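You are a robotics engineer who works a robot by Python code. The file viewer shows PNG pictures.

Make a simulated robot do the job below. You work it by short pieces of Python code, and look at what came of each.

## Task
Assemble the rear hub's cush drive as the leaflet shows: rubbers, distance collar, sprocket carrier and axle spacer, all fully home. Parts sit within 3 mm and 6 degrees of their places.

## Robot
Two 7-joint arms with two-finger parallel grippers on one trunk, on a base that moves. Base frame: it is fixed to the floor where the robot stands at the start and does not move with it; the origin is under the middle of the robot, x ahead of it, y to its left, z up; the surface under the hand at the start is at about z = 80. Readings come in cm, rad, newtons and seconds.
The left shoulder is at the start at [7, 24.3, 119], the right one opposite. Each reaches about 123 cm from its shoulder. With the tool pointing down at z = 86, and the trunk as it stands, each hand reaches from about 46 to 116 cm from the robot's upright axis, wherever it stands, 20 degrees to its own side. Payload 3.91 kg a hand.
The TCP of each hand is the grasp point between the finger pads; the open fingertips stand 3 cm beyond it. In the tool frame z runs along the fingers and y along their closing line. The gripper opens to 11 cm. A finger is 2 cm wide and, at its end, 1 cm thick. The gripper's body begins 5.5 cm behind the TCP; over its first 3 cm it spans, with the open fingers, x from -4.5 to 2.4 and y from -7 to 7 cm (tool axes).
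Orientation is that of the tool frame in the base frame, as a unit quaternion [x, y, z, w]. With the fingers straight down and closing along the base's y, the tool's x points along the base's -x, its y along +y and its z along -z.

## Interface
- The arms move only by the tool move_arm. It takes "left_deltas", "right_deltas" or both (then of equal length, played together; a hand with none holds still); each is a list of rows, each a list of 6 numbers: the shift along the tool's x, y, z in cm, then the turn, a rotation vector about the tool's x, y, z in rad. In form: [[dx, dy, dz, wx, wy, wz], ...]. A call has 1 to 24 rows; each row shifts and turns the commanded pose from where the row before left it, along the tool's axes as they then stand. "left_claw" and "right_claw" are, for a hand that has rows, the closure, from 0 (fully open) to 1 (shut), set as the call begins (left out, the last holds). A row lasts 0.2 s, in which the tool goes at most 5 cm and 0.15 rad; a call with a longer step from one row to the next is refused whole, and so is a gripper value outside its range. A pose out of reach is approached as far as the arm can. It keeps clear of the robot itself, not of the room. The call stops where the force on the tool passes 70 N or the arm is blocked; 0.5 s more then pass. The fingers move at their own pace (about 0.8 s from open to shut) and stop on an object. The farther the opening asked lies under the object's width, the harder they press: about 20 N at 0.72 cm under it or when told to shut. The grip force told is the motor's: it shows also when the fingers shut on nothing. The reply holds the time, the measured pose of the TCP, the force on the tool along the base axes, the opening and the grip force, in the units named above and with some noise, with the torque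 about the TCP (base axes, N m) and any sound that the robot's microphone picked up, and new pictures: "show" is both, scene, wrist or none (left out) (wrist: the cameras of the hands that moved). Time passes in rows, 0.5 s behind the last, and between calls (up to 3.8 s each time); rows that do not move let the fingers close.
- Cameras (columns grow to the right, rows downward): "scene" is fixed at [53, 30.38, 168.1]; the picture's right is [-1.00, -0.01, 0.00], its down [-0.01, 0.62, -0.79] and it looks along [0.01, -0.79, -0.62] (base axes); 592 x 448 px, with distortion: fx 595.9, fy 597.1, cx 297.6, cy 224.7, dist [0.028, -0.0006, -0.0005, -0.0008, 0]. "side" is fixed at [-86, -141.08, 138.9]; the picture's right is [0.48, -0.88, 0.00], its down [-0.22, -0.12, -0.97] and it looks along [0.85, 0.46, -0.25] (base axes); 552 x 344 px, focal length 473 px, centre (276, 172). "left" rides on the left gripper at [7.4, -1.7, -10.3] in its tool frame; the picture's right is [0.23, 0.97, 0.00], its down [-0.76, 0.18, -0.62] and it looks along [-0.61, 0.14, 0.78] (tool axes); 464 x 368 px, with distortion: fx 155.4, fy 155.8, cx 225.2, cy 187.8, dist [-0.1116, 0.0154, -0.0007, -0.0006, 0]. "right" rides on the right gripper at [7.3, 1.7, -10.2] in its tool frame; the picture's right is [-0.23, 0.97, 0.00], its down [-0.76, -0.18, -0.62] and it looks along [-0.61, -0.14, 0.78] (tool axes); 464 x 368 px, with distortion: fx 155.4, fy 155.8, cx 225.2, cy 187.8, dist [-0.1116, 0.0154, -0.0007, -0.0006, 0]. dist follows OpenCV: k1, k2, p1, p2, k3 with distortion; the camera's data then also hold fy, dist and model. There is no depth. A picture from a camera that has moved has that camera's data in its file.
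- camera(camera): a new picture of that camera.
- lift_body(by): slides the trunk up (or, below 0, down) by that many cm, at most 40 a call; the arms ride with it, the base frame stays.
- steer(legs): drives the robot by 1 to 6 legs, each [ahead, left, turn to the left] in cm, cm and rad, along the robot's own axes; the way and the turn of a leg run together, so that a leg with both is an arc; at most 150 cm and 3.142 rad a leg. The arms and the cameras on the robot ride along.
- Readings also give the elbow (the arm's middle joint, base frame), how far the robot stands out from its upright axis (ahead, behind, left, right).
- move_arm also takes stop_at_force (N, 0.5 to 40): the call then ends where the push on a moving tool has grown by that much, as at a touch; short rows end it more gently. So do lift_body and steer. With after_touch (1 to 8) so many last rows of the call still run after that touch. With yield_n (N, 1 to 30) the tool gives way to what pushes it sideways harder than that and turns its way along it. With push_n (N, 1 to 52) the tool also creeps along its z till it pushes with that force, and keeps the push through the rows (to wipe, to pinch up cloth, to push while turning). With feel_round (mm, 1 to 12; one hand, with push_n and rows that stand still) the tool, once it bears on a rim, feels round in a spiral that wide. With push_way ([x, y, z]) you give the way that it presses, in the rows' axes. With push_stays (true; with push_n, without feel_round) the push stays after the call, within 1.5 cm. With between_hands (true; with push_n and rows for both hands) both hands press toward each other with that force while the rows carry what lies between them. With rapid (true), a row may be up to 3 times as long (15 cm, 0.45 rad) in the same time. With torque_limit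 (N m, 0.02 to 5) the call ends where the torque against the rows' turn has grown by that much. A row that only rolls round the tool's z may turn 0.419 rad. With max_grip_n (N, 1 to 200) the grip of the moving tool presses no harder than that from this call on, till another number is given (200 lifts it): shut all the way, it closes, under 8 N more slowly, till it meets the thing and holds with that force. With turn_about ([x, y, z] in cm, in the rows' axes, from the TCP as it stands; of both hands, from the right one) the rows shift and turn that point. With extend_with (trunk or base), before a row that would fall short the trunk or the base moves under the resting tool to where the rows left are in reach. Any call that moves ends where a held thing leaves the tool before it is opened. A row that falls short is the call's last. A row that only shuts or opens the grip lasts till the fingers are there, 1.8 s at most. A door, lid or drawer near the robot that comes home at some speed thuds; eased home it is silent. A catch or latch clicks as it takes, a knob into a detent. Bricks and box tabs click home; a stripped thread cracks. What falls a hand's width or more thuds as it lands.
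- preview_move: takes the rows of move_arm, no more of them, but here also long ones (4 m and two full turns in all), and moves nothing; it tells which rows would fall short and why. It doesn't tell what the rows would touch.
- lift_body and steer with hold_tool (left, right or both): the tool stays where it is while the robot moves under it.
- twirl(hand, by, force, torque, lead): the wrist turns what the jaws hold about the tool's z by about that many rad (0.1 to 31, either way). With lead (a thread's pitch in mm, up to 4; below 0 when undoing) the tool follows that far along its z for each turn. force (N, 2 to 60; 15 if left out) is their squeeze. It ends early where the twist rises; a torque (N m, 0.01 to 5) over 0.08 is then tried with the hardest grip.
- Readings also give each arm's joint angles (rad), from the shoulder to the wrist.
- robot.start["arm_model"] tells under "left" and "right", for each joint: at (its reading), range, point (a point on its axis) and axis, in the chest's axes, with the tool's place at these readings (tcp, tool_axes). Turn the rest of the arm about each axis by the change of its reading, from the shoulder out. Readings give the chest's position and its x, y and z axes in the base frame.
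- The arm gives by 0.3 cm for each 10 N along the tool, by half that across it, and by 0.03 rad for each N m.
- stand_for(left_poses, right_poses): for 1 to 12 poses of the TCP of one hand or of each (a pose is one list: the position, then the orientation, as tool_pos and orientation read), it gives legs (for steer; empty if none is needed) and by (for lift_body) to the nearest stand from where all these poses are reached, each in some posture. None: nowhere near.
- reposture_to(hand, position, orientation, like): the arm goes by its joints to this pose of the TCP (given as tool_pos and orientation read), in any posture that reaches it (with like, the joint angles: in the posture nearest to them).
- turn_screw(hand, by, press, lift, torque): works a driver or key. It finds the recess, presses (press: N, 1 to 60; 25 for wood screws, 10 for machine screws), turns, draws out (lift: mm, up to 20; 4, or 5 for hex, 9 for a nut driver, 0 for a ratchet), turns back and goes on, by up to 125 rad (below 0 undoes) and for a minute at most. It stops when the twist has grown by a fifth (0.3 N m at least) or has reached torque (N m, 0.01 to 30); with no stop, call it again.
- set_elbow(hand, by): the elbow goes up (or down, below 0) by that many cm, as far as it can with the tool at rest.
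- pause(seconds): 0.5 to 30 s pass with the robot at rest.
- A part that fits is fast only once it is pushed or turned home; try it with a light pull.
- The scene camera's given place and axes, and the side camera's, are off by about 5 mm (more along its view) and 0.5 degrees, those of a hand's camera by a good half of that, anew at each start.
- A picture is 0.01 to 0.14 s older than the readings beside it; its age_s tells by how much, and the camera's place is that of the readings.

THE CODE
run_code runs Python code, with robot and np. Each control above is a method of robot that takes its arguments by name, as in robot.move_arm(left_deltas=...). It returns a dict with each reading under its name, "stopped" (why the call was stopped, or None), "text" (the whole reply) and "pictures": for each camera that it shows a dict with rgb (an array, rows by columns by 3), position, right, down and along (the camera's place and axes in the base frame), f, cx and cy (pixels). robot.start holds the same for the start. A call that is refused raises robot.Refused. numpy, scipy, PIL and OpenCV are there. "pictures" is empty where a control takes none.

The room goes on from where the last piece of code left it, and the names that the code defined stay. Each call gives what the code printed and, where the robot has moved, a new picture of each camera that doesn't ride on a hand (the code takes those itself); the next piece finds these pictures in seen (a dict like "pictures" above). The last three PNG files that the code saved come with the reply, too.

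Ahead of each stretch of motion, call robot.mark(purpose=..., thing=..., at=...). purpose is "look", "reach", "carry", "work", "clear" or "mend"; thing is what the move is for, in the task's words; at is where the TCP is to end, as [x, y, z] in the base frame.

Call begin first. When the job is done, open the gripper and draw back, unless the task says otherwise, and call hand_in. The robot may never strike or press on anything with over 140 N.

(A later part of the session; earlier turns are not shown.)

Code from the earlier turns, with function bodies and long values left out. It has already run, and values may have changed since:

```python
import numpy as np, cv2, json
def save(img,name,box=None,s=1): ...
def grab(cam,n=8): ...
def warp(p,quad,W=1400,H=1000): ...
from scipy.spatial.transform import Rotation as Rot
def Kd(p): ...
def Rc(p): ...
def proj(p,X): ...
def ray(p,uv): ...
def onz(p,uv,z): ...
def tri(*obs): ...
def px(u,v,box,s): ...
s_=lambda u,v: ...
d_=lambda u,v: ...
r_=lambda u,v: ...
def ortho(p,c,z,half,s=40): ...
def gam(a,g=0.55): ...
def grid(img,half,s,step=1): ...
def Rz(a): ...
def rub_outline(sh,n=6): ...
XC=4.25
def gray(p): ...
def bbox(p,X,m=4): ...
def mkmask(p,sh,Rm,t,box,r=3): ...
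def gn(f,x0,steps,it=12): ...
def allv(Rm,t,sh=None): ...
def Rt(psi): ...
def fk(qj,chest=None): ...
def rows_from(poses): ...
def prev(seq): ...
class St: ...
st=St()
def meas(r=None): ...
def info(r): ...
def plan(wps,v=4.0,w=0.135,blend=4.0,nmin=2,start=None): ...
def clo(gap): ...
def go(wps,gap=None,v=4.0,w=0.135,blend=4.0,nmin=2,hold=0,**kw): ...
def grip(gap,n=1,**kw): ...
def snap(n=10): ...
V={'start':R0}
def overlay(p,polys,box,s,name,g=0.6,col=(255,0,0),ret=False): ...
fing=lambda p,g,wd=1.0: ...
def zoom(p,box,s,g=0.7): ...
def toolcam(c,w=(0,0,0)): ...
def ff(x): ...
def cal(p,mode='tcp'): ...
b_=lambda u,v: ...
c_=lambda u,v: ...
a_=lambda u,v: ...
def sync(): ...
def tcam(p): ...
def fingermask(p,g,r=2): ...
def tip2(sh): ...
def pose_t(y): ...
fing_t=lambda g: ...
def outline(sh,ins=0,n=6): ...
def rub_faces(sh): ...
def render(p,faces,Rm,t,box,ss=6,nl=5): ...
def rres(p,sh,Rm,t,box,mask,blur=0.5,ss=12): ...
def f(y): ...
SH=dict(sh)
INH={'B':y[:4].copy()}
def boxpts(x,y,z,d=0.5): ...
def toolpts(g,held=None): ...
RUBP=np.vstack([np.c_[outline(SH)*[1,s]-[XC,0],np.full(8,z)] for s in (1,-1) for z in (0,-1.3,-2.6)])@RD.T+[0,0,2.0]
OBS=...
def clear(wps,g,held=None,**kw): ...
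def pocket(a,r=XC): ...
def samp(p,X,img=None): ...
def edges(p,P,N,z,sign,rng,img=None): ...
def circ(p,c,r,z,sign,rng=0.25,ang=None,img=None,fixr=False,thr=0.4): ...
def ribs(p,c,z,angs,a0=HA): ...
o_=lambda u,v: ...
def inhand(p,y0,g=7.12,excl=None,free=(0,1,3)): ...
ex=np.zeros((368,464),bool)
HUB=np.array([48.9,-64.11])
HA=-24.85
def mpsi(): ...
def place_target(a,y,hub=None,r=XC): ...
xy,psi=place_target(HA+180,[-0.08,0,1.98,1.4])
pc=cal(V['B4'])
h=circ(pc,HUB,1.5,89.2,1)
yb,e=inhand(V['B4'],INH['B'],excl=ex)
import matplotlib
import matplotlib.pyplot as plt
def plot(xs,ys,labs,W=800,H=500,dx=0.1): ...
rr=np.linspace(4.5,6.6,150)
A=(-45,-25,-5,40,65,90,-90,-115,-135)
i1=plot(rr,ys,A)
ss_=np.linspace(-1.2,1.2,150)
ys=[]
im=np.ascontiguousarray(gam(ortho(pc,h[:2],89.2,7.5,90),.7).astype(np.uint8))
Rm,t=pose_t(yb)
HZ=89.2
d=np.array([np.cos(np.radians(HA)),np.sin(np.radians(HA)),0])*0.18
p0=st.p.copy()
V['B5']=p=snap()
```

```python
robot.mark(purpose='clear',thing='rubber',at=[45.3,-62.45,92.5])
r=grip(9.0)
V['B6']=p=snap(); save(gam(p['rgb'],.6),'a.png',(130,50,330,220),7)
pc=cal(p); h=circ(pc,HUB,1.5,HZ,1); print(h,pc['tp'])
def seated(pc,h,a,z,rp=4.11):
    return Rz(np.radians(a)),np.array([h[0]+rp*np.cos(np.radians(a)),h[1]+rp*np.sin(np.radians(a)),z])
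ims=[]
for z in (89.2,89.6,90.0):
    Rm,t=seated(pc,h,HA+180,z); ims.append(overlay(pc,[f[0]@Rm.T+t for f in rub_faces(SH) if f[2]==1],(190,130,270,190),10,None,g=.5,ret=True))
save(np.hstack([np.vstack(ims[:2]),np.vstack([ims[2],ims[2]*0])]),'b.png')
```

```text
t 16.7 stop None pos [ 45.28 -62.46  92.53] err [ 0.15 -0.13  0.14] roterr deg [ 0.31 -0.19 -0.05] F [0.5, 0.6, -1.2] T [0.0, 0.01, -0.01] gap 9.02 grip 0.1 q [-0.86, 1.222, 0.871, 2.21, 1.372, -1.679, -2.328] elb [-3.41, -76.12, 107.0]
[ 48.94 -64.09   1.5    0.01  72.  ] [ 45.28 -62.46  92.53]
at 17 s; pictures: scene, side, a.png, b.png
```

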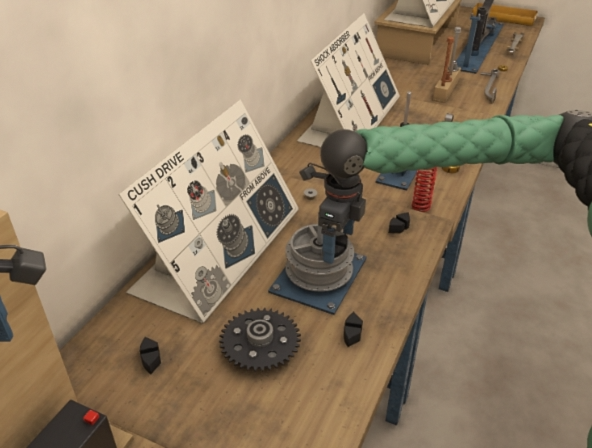

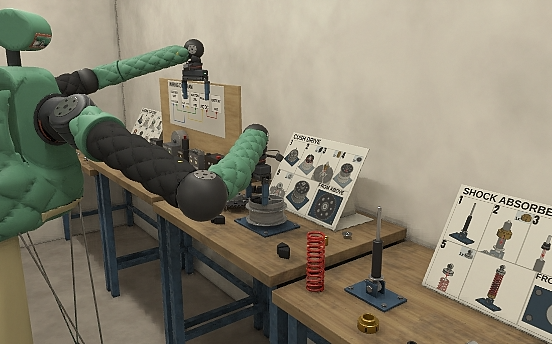

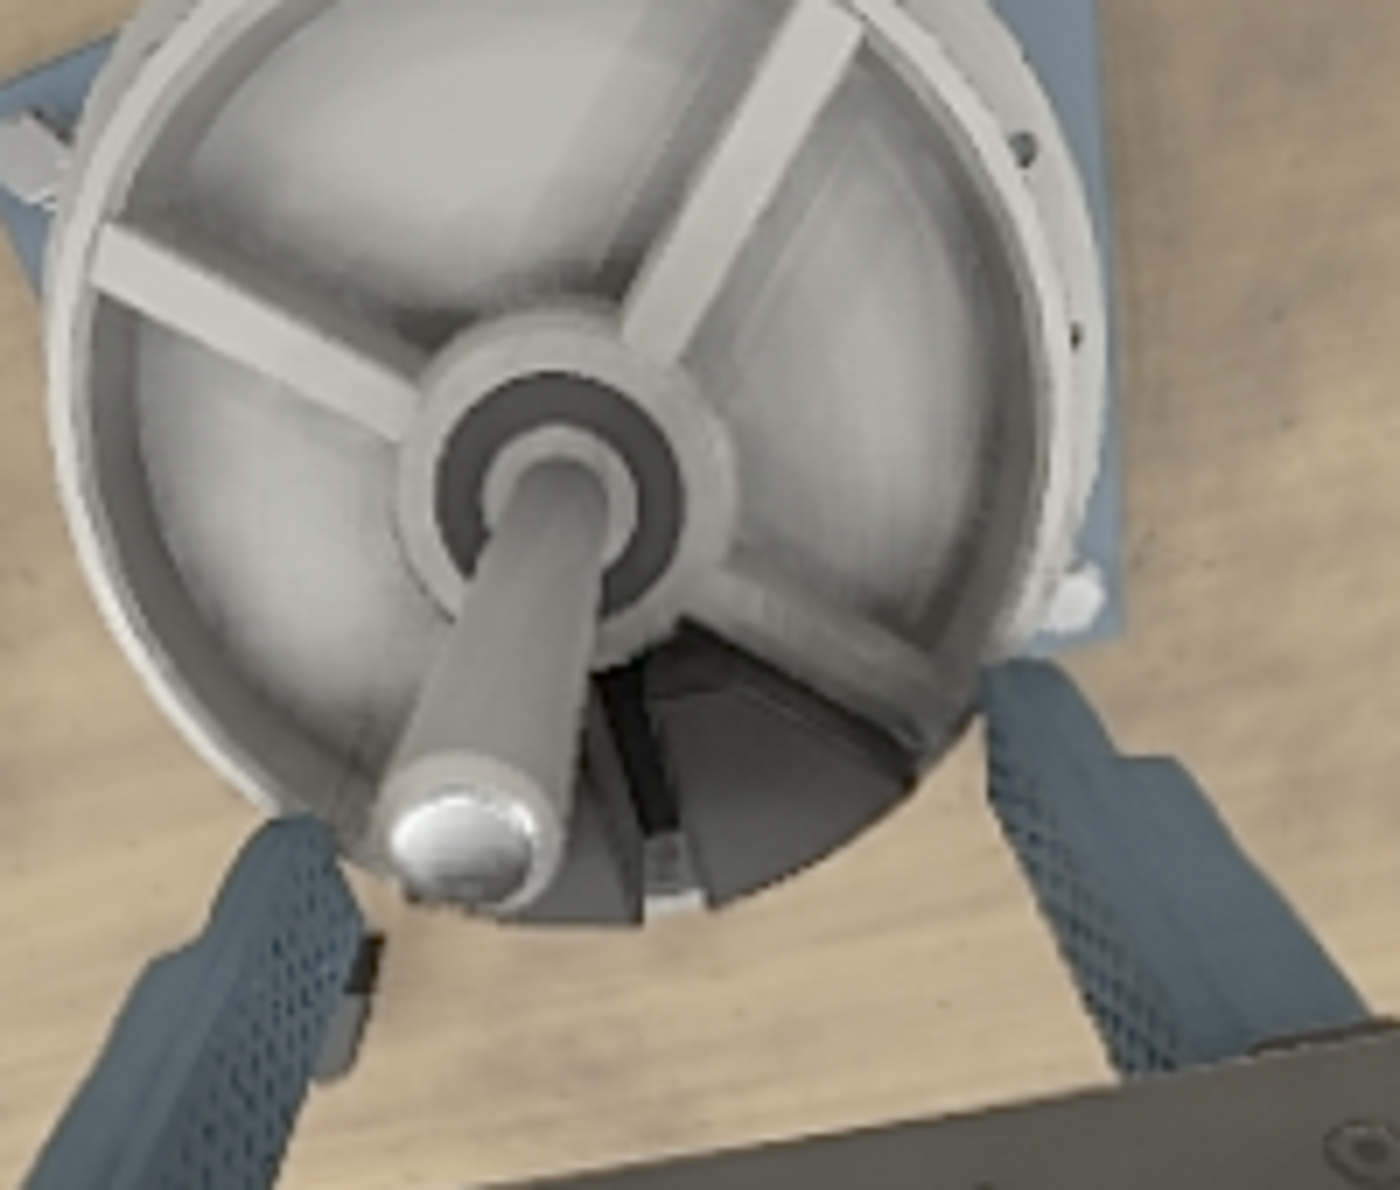

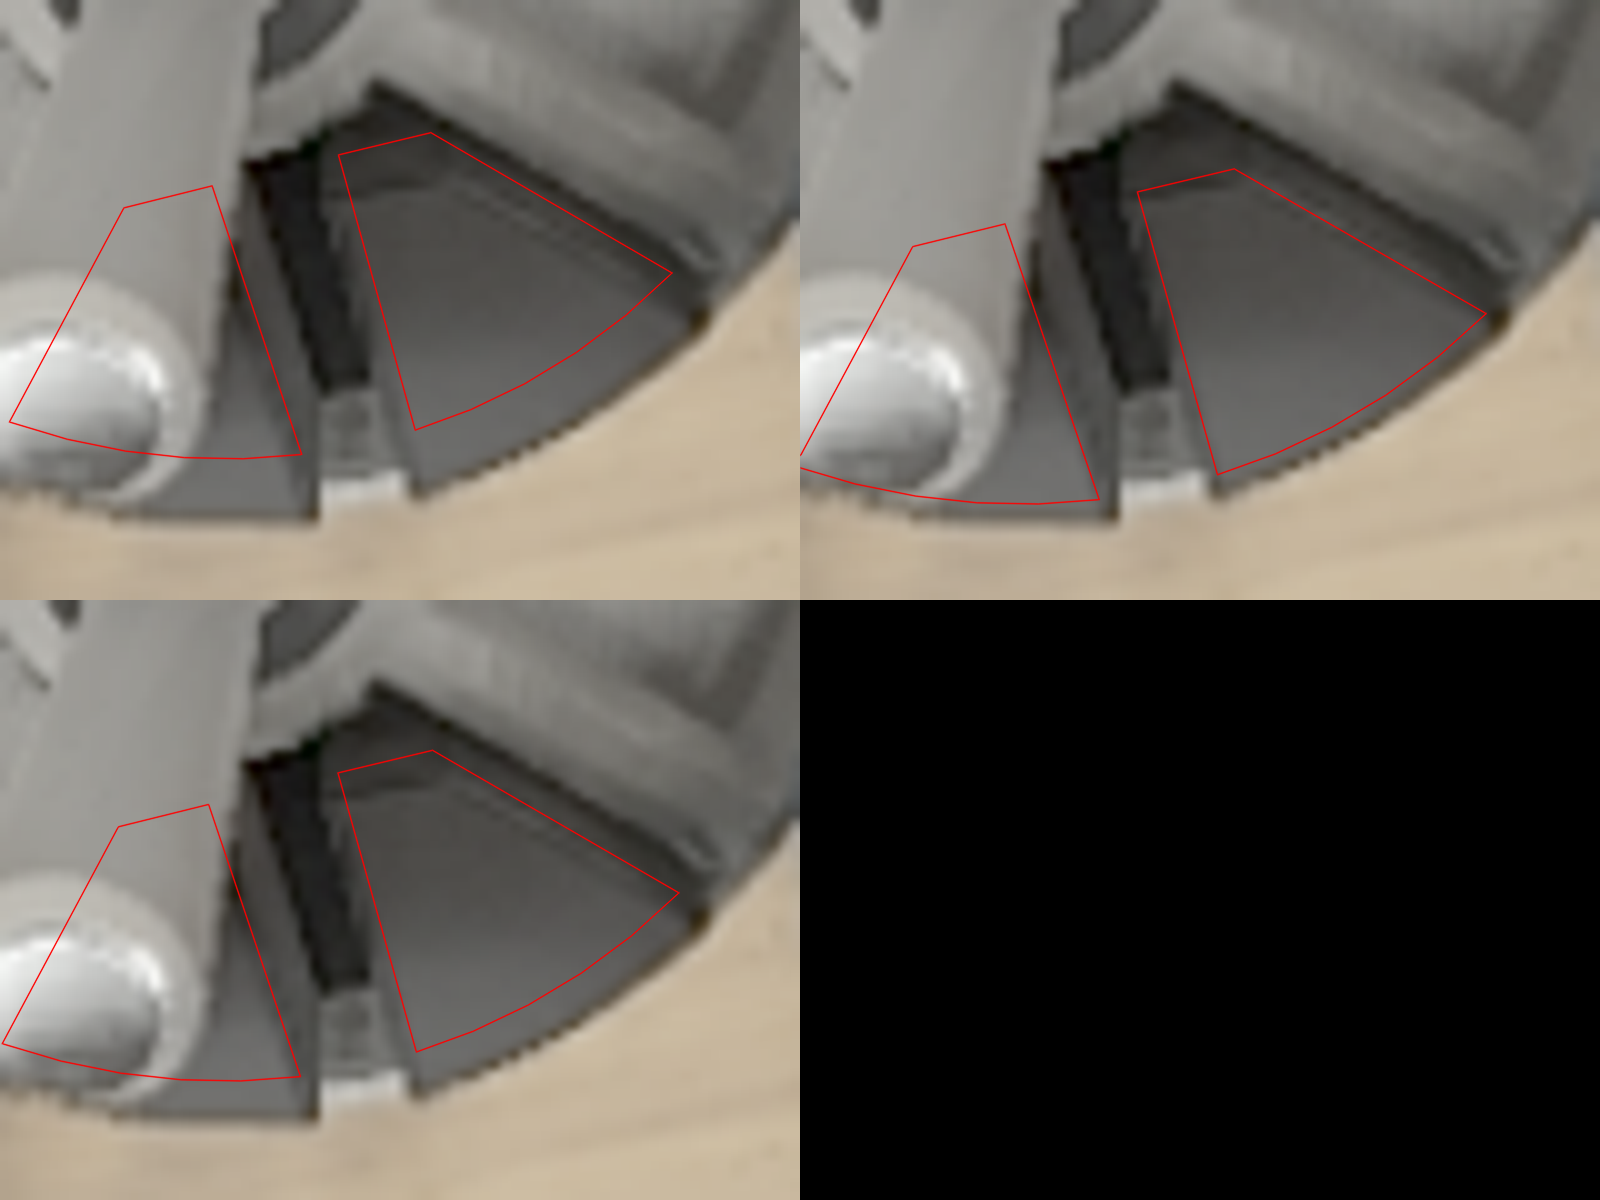

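```python
st.p=np.array([45.32,-62.45,92.55])
OBS['axle']=(48.93,-64.1,.6,96.7); OBS['hub']=(48.93,-64.1,7.2,89.2); OBS['rub']=(48.93,-64.1,5.5,90.4); HUB=np.array([48.93,-64.1])
def ikpath(Q,q0):
    q=np.array(q0,float); out=[]
    p0,R0_,_=fk(q); off=p0-Q[0,:3]
    for w in Q:
        for it in range(4):
            p,Rm,_=fk(q); e=np.r_[(w[:3]+off-p)/30,Rot.from_matrix(Rt(w[3])@Rm.T).as_rotvec()]
            J=np.zeros((6,7))
            for i in range(7):
                d=np.zeros(7); d[i]=1e-4; p2,R2,_=fk(q+d); J[:,i]=np.r_[(p2-p)/30,Rot.from_matrix(R2@Rm.T).as_rotvec()]/1e-4
            q=q+np.linalg.pinv(J)@e
        pts=fk(q)[2]; out.append((q.copy(),pts[3]-off,pts[5]-off))
    return out
RD_=np.array([80.9,-41.05]); dD=np.array([np.cos(np.radians(17)),np.sin(np.radians(17))])
tD=RD_+0.65*dD
wp=[(45.2,-62.0,97,152),(50,-54,101,115),(*(tD-[4,1]),97,25),(*tD,90,17)]
clear(wp,9.0)
for q,e,w in ikpath(plan(wp+[(*tD,84.6,17)]),st.r['right_joint angles'])[::3]: print(q,e,w)
```

```text
21 rows {'axle': 1.7, 'hub': 0.3, 'rub': -0.2, 'leaflet': 4.5}
[-0.86  1.23  0.87  2.21  1.38 -1.69 -2.32] [ -2.42 -76.63 106.56] [ 45.33 -62.44 111.55]
[-0.81  1.28  0.91  2.24  1.46 -1.75 -2.07] [  0.19 -77.42 108.21] [ 46.36 -60.1  116.85]
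[-0.78  1.42  0.87  2.25  1.53 -1.7  -1.55] [  5.58 -78.62 112.87] [ 49.45 -55.35 119.2 ]
[-0.8   1.61  0.8   2.19  1.59 -1.56 -1.08] [ 12.86 -78.7  119.83] [ 55.06 -51.77 119.27]
[-0.87  1.81  0.78  2.08  1.65 -1.4  -0.65] [ 21.14 -76.71 126.26] [ 61.9  -48.75 118.28]
[-0.96  1.98  0.79  1.95  1.72 -1.3  -0.26] [ 28.97 -73.24 130.29] [ 68.73 -45.73 117.28]
[-1.04  2.14  0.81  1.81  1.79 -1.22  0.11] [ 36.13 -68.84 132.34] [ 75.62 -42.72 116.07]
[-1.19  2.27  0.8   1.65  1.8  -1.09  0.33] [ 43.17 -64.26 129.72] [ 81.43 -40.88 107.46]
at 17 s; pictures: none, as the robot has not moved
```

```python
robot.mark(purpose='reach',thing='rubber',at=[float(tD[0]),float(tD[1]),84.65])
r=go(wp)
V['D1']=p=snap(); save(gam(p['rgb'],.8),'a.png',None,2.5)
def ontable(p,x0,z=82.62):
    pc=cal(p); x=np.array(x0,float)
    for rep in range(3):
        Rm,t=Rz(np.radians(x[2])),np.array([x[0],x[1],z]); box=bbox(pc,allv(Rm,t),8); m=mkmask(pc,SH,Rm,t,box,(6,4,3)[rep])&~fingermask(p,p['gap'],2)[box[1]:box[3],box[0]:box[2]]
        x,e=gn(lambda x:rres(pc,SH,Rz(np.radians(x[2])),np.array([x[0],x[1],z]),box,m),x,[.05,.05,.7] if rep==0 else [.02,.02,.3])
    x4,e4=gn(lambda x:rres(pc,SH,Rz(np.radians(x[2])),np.array([x[0],x[1],x[3]]),box,m),np.r_[x,z],[.02,.02,.3,.04])
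    Rm,t=Rz(np.radians(x4[2])),np.array([x4[0],x4[1],x4[3]])
    overlay(pc,[f[0]@Rm.T+t for f in rub_faces(SH) if f[2]==1],box,12,'b.png',g=.5)
    print('fixed z',x,e,'free z',x4,e4,'tcp',pc['tp'],'camtcp',cal(p,'cam')['tp']); return x,x4
x,x4=ontable(p,[*RD_,17])
print(ontable(V['B1'],[43.9,-80.9,27])); x,x4=ontable(p,x)
```

```text
t 21.3 stop None pos [ 81.38 -40.55  89.92] err [-0.14  0.31 -0.08] roterr deg [ 0.    0.   -0.09] F [-0.2, -0.8, -0.1] T [0.0, -0.02, -0.01] gap 9.02 grip 0.1 q [-1.07, 2.334, 0.641, 1.667, 1.901, -1.007, 0.309] elb [42.38, -61.71, 135.42]
fixed z [ 80.8  -40.88  17.32] 4.565119766727419 free z [ 80.79 -40.88  17.33  82.66] 4.547134341489896 tcp [ 81.38 -40.55  89.92] camtcp [ 81.38 -40.57  90.04]
fixed z [ 43.91 -80.91  26.97] 4.1552664872913825 free z [ 43.89 -80.91  26.95  82.66] 4.132338681841459 tcp [ 43.77 -81.15  90.42] camtcp [ 43.82 -81.26  90.44]
(array([ 43.91, -80.91,  26.97]), array([ 43.89, -80.91,  26.95,  82.66]))
fixed z [ 80.8  -40.88  17.32] 4.564105351322089 free z [ 80.79 -40.88  17.34  82.66] 4.548086706825378 tcp [ 81.38 -40.55  89.92] camtcp [ 81.38 -40.57  90.04]
at 21 s; pictures: scene, side, a.png, b.png
```

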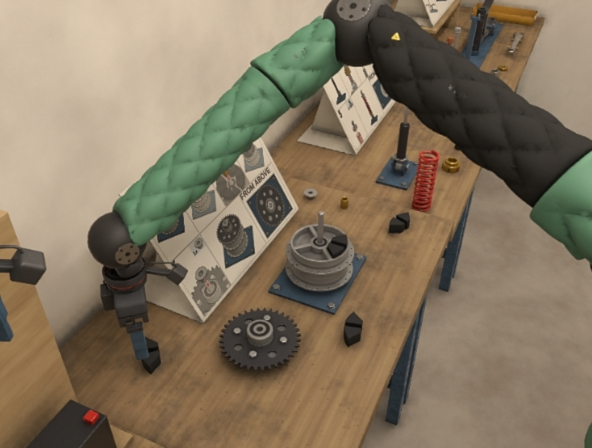

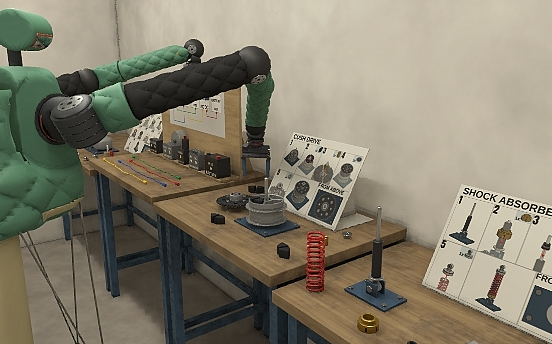

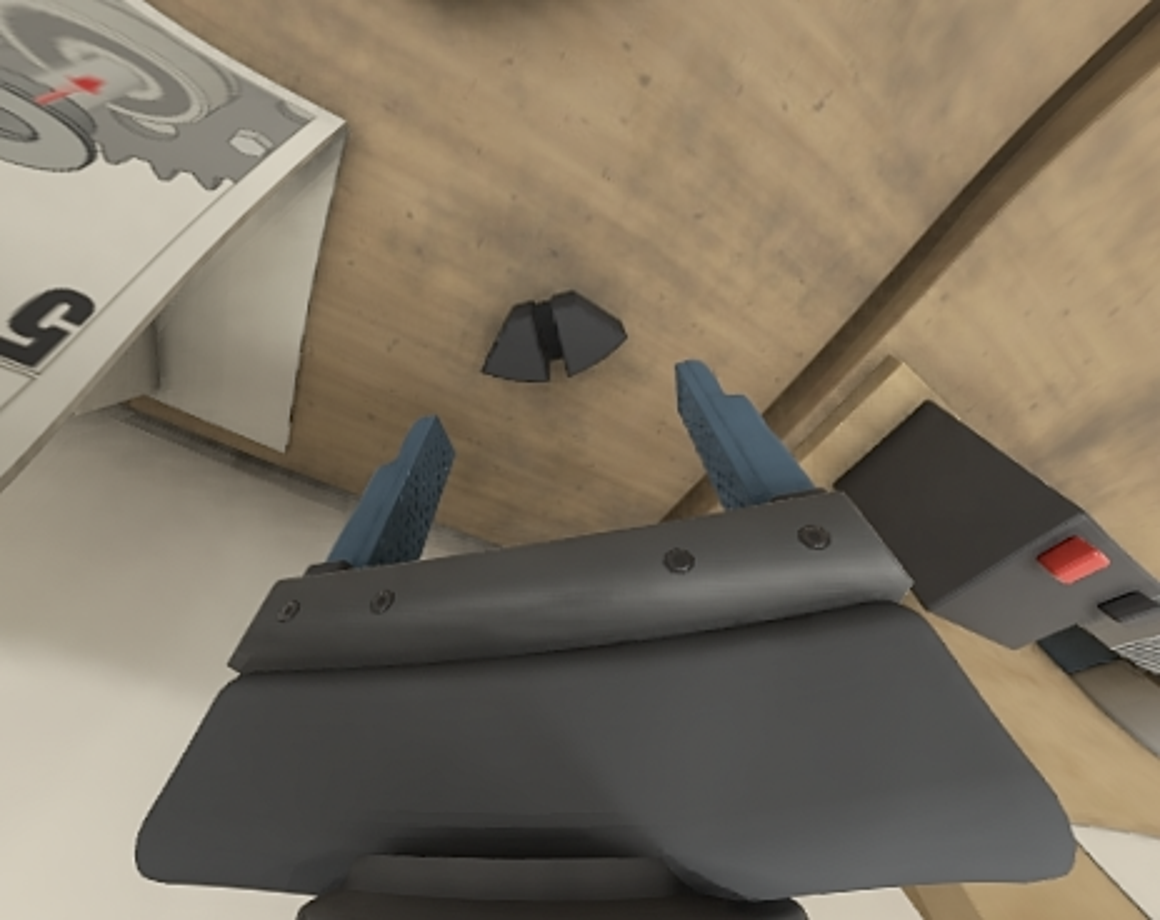

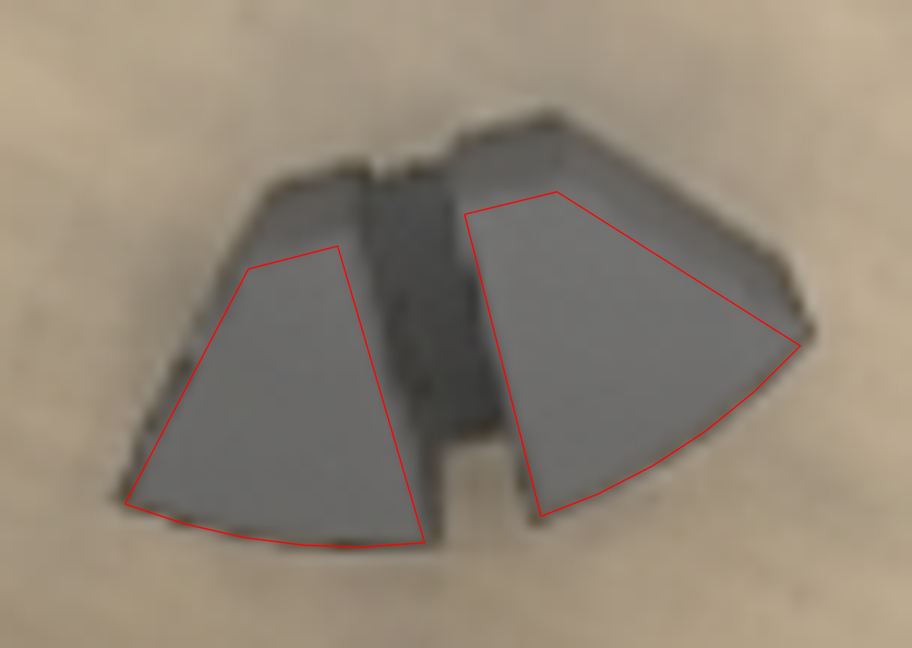

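```python
def dirv(a): return np.array([np.cos(np.radians(a)),np.sin(np.radians(a))])
def pick(x4,name,off=0.68,depth=0.98):
    sync(); t=x4[:2]+off*dirv(x4[2]); z=x4[3]-depth+3; psi=x4[2]+(st.psi-mpsi())
    robot.mark(purpose='reach',thing='rubber',at=[float(t[0]),float(t[1]),float(z)])
    go([(*t,z,psi)],v=2.0); r=grip(6.2,n=2)
    V[name+'2']=p=snap(); y,e=inhand(p,[off,0,3-depth,0],free=(0,1,2,3)); INH[name]=y; print('in hand',y,e)
    Rm,t=pose_t(y); overlay(tcam(p),[f[0]@Rm.T+t for f in rub_faces(SH) if f[2]==1]+fing_t(7.2),(170,115,280,195),10,'a.png',g=0.5)
pick(x4,'D')
```

```text
t 22.8 stop None pos [ 81.28 -40.89  84.74] err [-0.16 -0.22  0.06] roterr deg [0.1  0.13 0.06] F [-0.3, 0.6, -0.3] T [0.01, 0.05, 0.01] gap 9.02 grip 0.0 q [-1.134, 2.36, 0.613, 1.641, 1.89, -0.93, 0.298] elb [44.44, -60.93, 133.31]
t 23.7 stop None pos [ 81.44 -40.95  84.78] err [ 0.   -0.28  0.1 ] roterr deg [-0.26  0.19  0.06] F [-0.3, -0.1, 0.8] T [-0.01, 0.0, -0.01] gap 7.09 grip 17.6 q [-1.133, 2.363, 0.609, 1.641, 1.887, -0.934, 0.302] elb [44.61, -60.85, 132.97]
in hand [ 0.58  0.    2.03 -0.68] 5.043947049282139
at 24 s; pictures: scene, side, a.png
```

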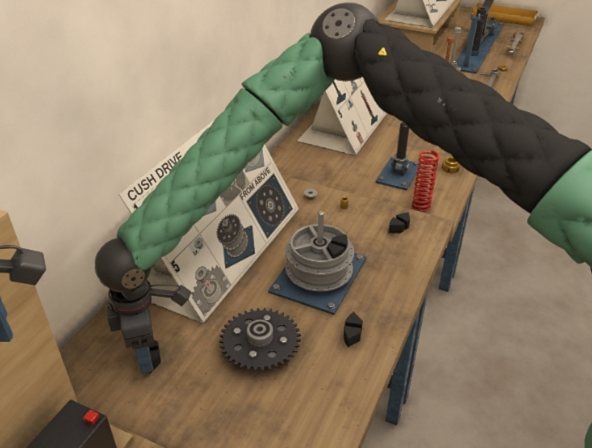

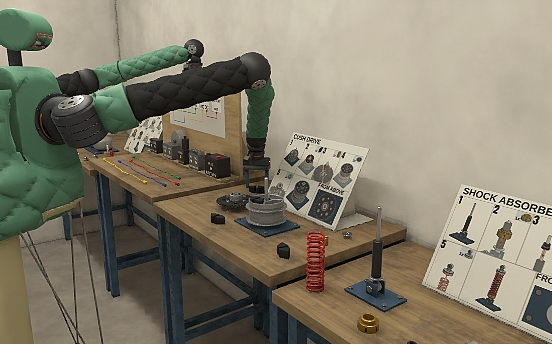

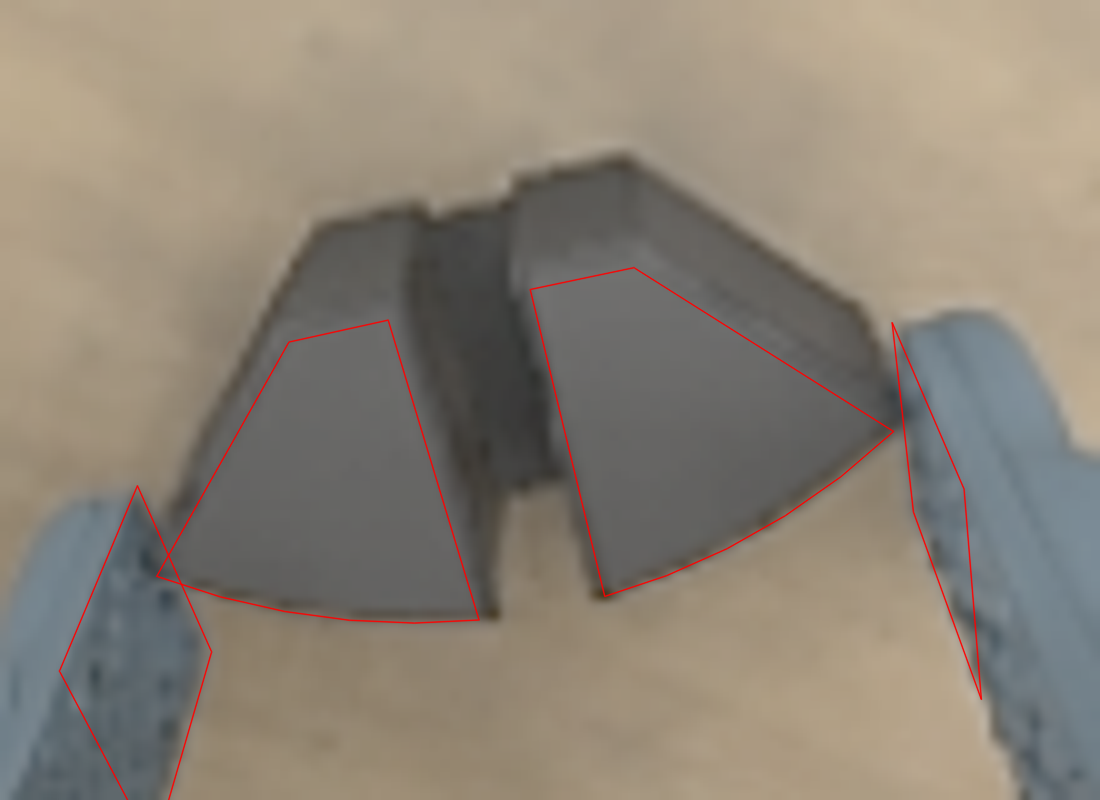

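```python
def carry_rub(name,a,via):
    y=INH[name]; psi=a-y[3]; t=HUB+(4.11+y[0])*dirv(a)
    wp=via+[(*(HUB+7.0*dirv(a)),97.2,psi+(via[-1][3]-psi)*0.12),(*t,95.3,psi)]
    clear(wp,7.2,RUBP+[y[0],0,0]); return wp,t
def hover_meas(name,a):
    V[name+'3']=p=snap(); pc=cal(p); h=circ(pc,HUB,1.5,HZ,1,rng=0.4); h=circ(pc,h,1.5,HZ,1)
    y,e=inhand(p,INH[name],excl=ex)
    print('hub',h,'inhand',y,e,'was',INH[name],'camtcp',cal(p,'cam')['tp']); print(ribs(pc,h[:2],HZ,[135,-135],a0=a))
    save(gam(p['rgb'],.6),'a.png',(130,30,330,220),6); return h,y
wp,t=carry_rub('D',HA+90,[(81,-41,91,17),(66,-48,98,38)])
robot.mark(purpose='carry',thing='rubber',at=[float(t[0]),float(t[1]),92.5])
r=go(wp)
h,y=hover_meas('D',HA+90)
```

```text
13 rows {'axle': 1.6, 'hub': 1.5, 'carrier': 5.5, 'rub': 0.3, 'leaflet': 3.3}
t 26.8 stop None pos [ 50.89 -60.11  95.4 ] err [-0.01 -0.27  0.1 ] roterr deg [-0.35 -0.09 -0.32] F [-0.7, 0.0, 0.2] T [0.0, 0.01, -0.01] gap 7.09 grip 18.7 q [-0.579, 1.33, 0.634, 2.161, 1.415, -1.709, -0.705] elb [3.53, -77.38, 108.34]
hub [ 49.   -64.11   1.49   0.    72.  ] inhand [ 0.61  0.    2.03 -0.48] 6.512441142478112 was [ 0.58  0.    2.03 -0.68] camtcp [ 50.79 -60.    95.36]
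[[ 135.      0.81   -0.04    0.72]
 [-135.     -0.1    -0.02    0.76]]
at 27 s; pictures: scene, side, a.png
```

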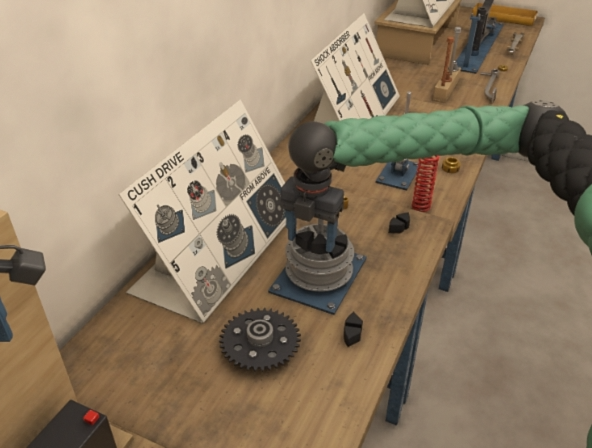

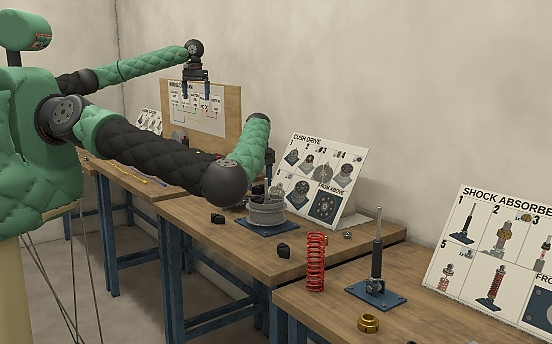

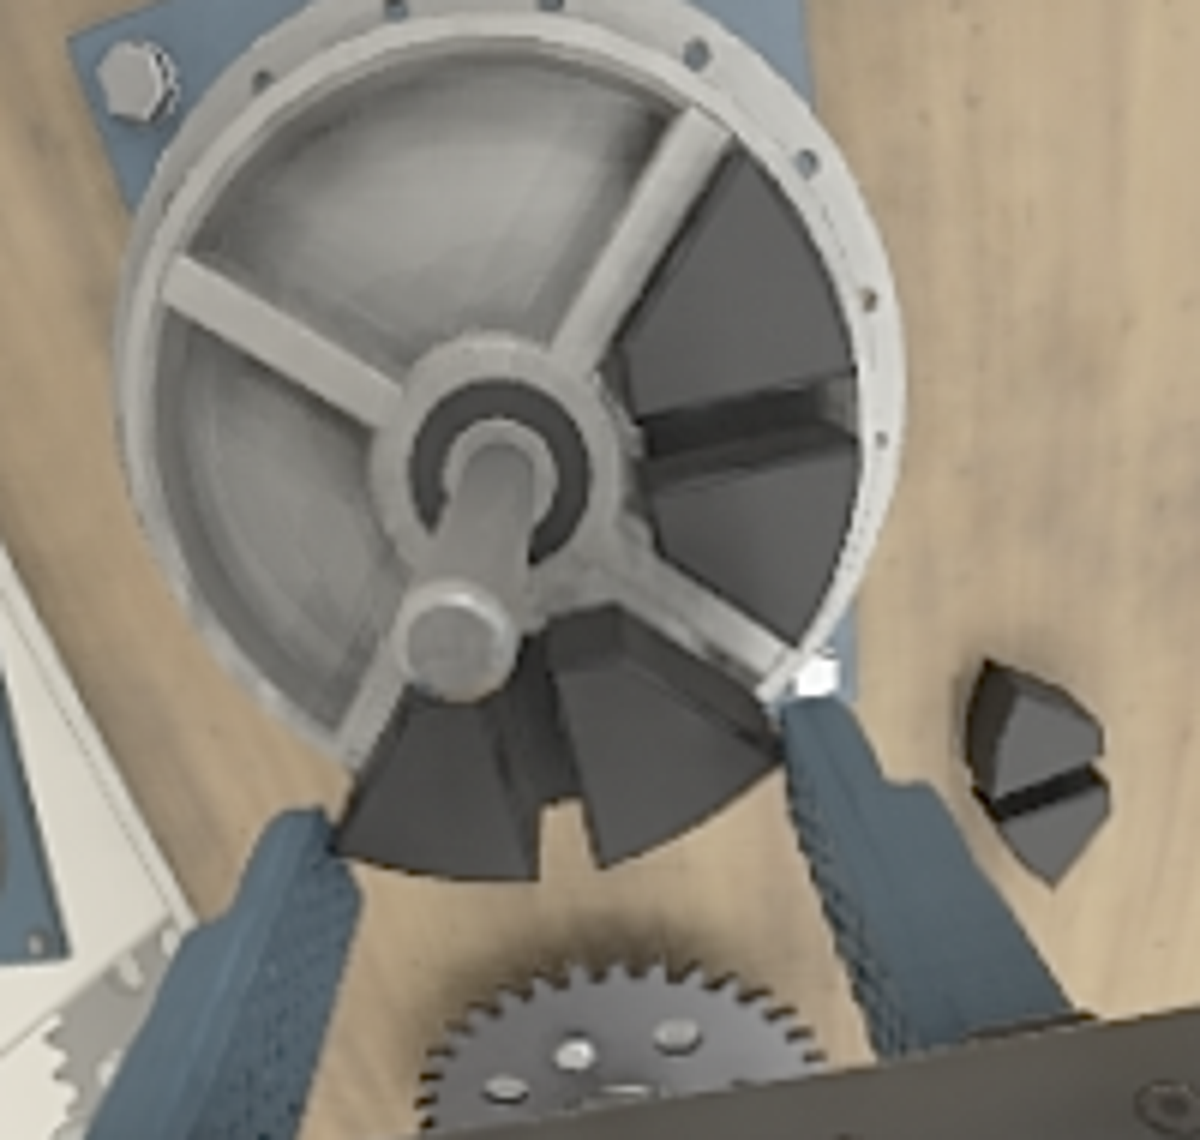

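```python
def insert_rub(name,a,h,y,da=0.0,rp=4.11):
    p=V[name+'3']; Rm,t=pose_t(y); o=p['tR']@(t+[0,0,2.6])+p['tp']
    d=h[:2]+rp*dirv(a+da)-o[:2]; psi=st.psi+(a+da-(mpsi()+y[3]))
    zz=(p['tp'][2]+cal(p,'cam')['tp'][2])/2; dz=87.85-(zz-y[2]-2.6)
    print('shift',d,'dz',dz,'dpsi',psi-st.psi)
    p0=st.p.copy(); xy=p0[:2]+d
    r=go([(*xy,p0[2]-0.25,psi),(*xy,p0[2]+dz,psi)],v=0.45,blend=0.1,stop_at_force=8)
    if r['stopped']: st.psi=psi
    V[name+'4']=p=snap(); save(gam(p['rgb'],.6),'a.png',(130,50,330,220),6); pc=cal(p); hh=circ(pc,h,1.5,HZ,1); print(hh,np.linalg.norm(pc['tp'][:2]-hh[:2])-y[0],cal(p,'cam')['tp']); return r
r=insert_rub('D',HA+90,h,y,da=-0.3)
```

```text
shift [0.1  0.31] dz -2.9035206001229454 dpsi -0.17460674146211375
t 28.9 stop None pos [ 51.11 -59.75  92.54] err [ 0.1  -0.22  0.14] roterr deg [-0.35 -0.09 -0.15] F [1.0, -0.8, 1.7] T [-0.05, 0.03, -0.01] gap 7.09 grip 18.4 q [-0.599, 1.335, 0.579, 2.154, 1.381, -1.648, -0.702] elb [3.62, -77.15, 108.8]
[ 49.09 -64.     1.5    0.    72.  ] 4.0986780200555195 [ 50.91 -59.76  92.46]
at 29 s; pictures: scene, side, a.png
```

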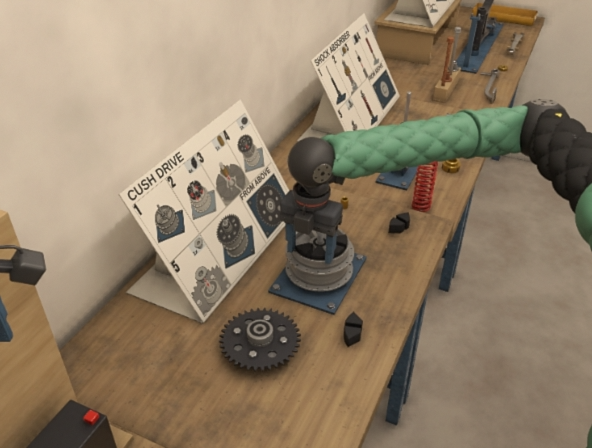

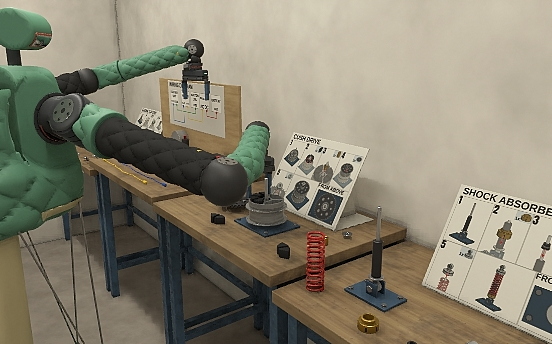

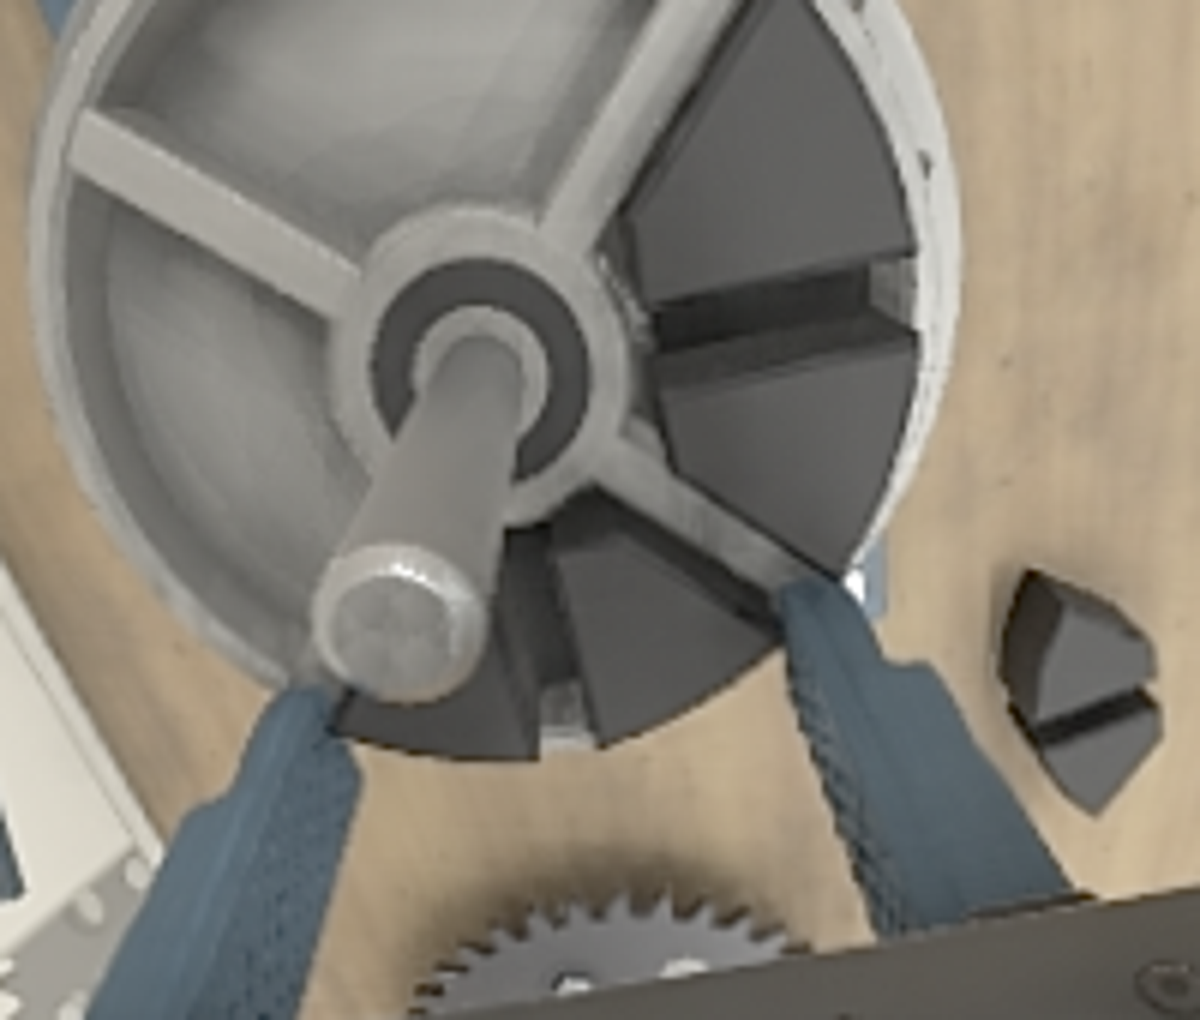

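```python
robot.mark(purpose='work',thing='rubber',at=[51.0,-59.75,92.3])
r=go([(*(st.p+[0,0,-0.3]),st.psi)],v=0.2,hold=2)
V['D5']=p=snap()
for k in ('D4','D5'):
    c=tcam(V[k]); pc=cal(V[k]); print(k,circ(pc,HUB,1.5,pc['tp'][2]-3.3,1),circ(pc,HUB,6.06,pc['tp'][2]-3.3,-1,ang=np.r_[-60:10:2,-150:-80:2,140:200:2]), inhand(V[k],INH['D'],excl=ex,free=(2,)))
pc=cal(V['D4']); hh=circ(pc,HUB,1.5,HZ,1)
for rng_ in (np.r_[-55:10:2],):
    for z in (87.4,87.6,87.8,88.0):
        a=np.radians(rng_); N=np.c_[np.cos(a),np.sin(a)]; E,w=edges(pc,hh[:2]+5.6*N,N,z,-1,0.35); print(z,np.median(np.linalg.norm(E-hh[:2],axis=1)[w>0]))
```

```text
t 30.0 stop None pos [ 51.11 -59.74  92.52] err [ 0.1  -0.21  0.42] roterr deg [-0.22  0.13 -0.05] F [2.3, 1.8, 11.1] T [-0.05, 0.09, 0.02] gap 7.09 grip 17.9 q [-0.599, 1.337, 0.578, 2.152, 1.381, -1.646, -0.702] elb [3.62, -77.15, 108.8]
D4 [ 49.08 -64.01   1.5    0.    72.  ] [ 49.08 -64.03   6.08   0.01  60.  ] (array([ 0.58,  0.  ,  2.08, -0.68]), np.float64(11.047853784508924))
D5 [ 49.07 -64.     1.5    0.01  72.  ] [ 49.06 -64.02   6.07   0.01  61.  ] (array([ 0.58,  0.  ,  2.08, -0.68]), np.float64(10.165082077274624))
87.4 5.786666666666668
87.6 5.693333333333336
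87.8 5.600000000000001
88.0 5.495000000000001
at 30 s; pictures: scene, side
```

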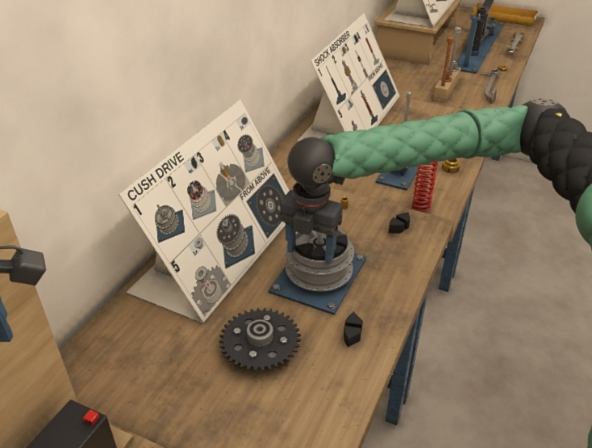

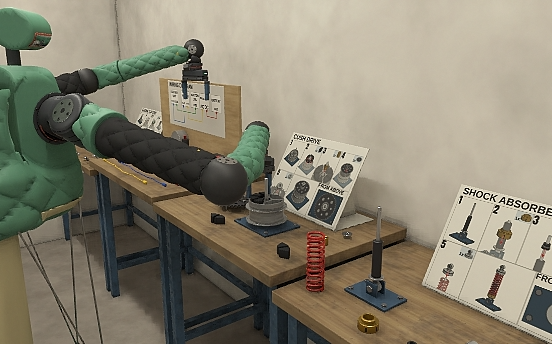

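```python
xa,xa4=ontable(V['D3'],[43.1,-47.8,-11])
robot.mark(purpose='clear',thing='rubber',at=[51.0,-59.75,92.6])
r=go([(*(st.p+[0,0,0.33]),st.psi)],gap=9.0,nmin=1)
tA=xa[:2]+0.68*dirv(xa[2])
wp=[(*st.p[:2],97,st.psi),(46.5,-50,97.5,15),(*tA,93,xa[2]),(*tA,89,xa[2])]
clear(wp,9.0)
robot.mark(purpose='reach',thing='rubber',at=[float(tA[0]),float(tA[1]),84.65])
r=go(wp,blend=3)
V['A1']=p=snap(); save(gam(p['rgb'],.8),'a.png',None,2)
x,x4=ontable(p,xa)
```

```text
fixed z [ 43.25 -47.86 -11.76] 7.952078862566857 free z [ 43.22 -47.73 -11.7   82.46] 7.837850806501968 tcp [ 50.89 -60.11  95.4 ] camtcp [ 50.79 -60.    95.36]
t 30.8 stop None pos [ 50.97 -59.79  92.28] err [-0.04 -0.26 -0.15] roterr deg [-0.22  0.13 -0.05] F [0.2, -1.0, 0.7] T [0.02, 0.03, 0.05] gap 9.02 grip 0.1 q [-0.599, 1.335, 0.579, 2.154, 1.379, -1.649, -0.702] elb [3.5, -77.22, 108.75]
14 rows {'axle': 2.4, 'hub': 0.2, 'rub': 0.5}
t 34.0 stop None pos [ 43.84 -48.31  89.01] err [-0.07 -0.31  0.01] roterr deg [-0.1   0.13  0.17] F [-1.0, -0.5, 0.5] T [-0.02, 0.02, 0.0] gap 9.02 grip 0.1 q [-0.618, 1.306, 0.468, 2.409, 1.295, -1.621, 0.895] elb [2.49, -77.05, 106.8]
fixed z [ 42.99 -47.58 -11.85] 4.953326834801155 free z [ 42.97 -47.57 -11.79  82.72] 4.813115389975235 tcp [ 43.84 -48.31  89.01] camtcp [ 43.95 -48.22  89.04]
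at 34 s; pictures: scene, side, a.png, b.png
```

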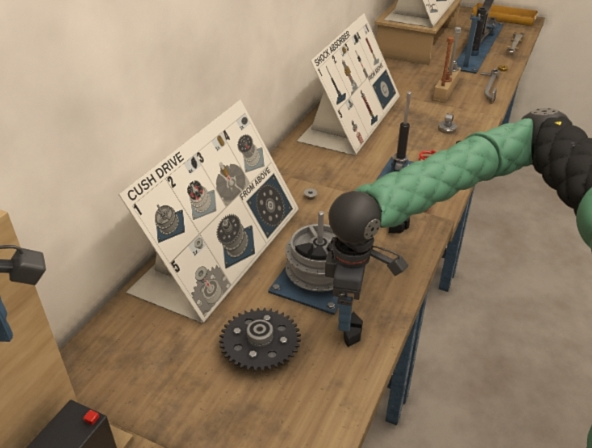

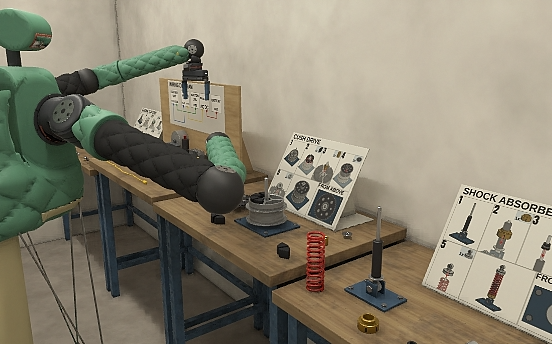

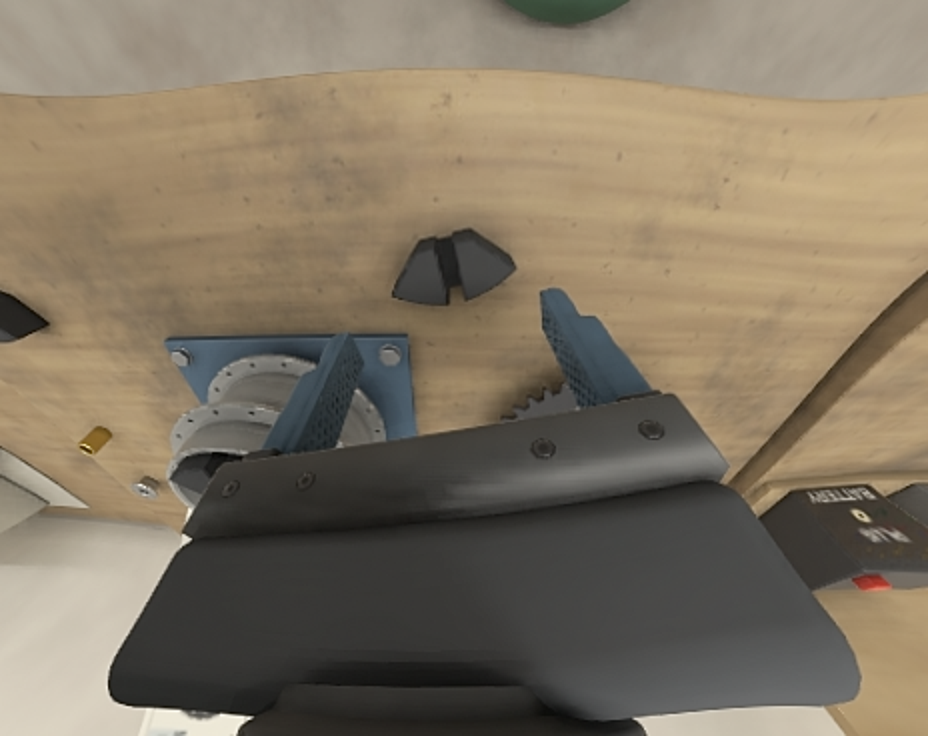

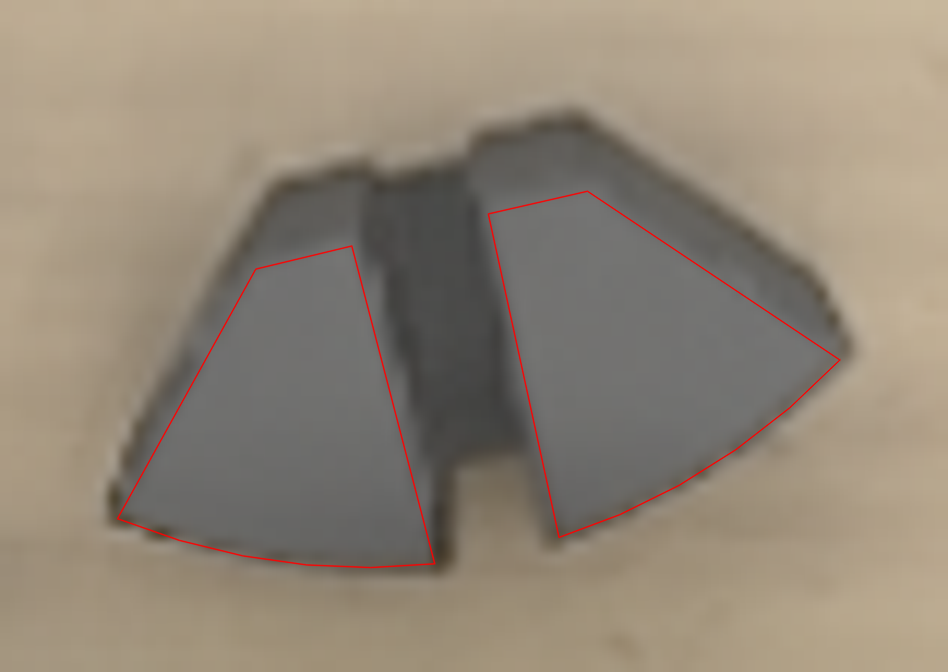

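```python
pick(x4,'A',off=0.72)
```

```text
t 35.3 stop None pos [ 43.74 -47.53  84.61] err [ 0.07  0.19 -0.13] roterr deg [-0.2   0.25 -0.11] F [0.7, -0.5, 0.6] T [-0.03, 0.01, -0.02] gap 9.02 grip 0.0 q [-0.621, 1.333, 0.347, 2.389, 1.222, -1.522, 0.929] elb [3.28, -77.09, 107.68]
t 36.3 stop None pos [ 43.72 -47.55  84.64] err [ 0.05  0.17 -0.1 ] roterr deg [-0.14 -0.22 -0.22] F [1.5, -0.4, 2.2] T [0.02, -0.02, -0.06] gap 7.12 grip 17.8 q [-0.625, 1.326, 0.353, 2.391, 1.218, -1.522, 0.925] elb [2.8, -77.05, 107.86]
in hand [0.73 0.01 1.98 0.28] 7.357484197763671
at 36 s; pictures: scene, side, a.png
```

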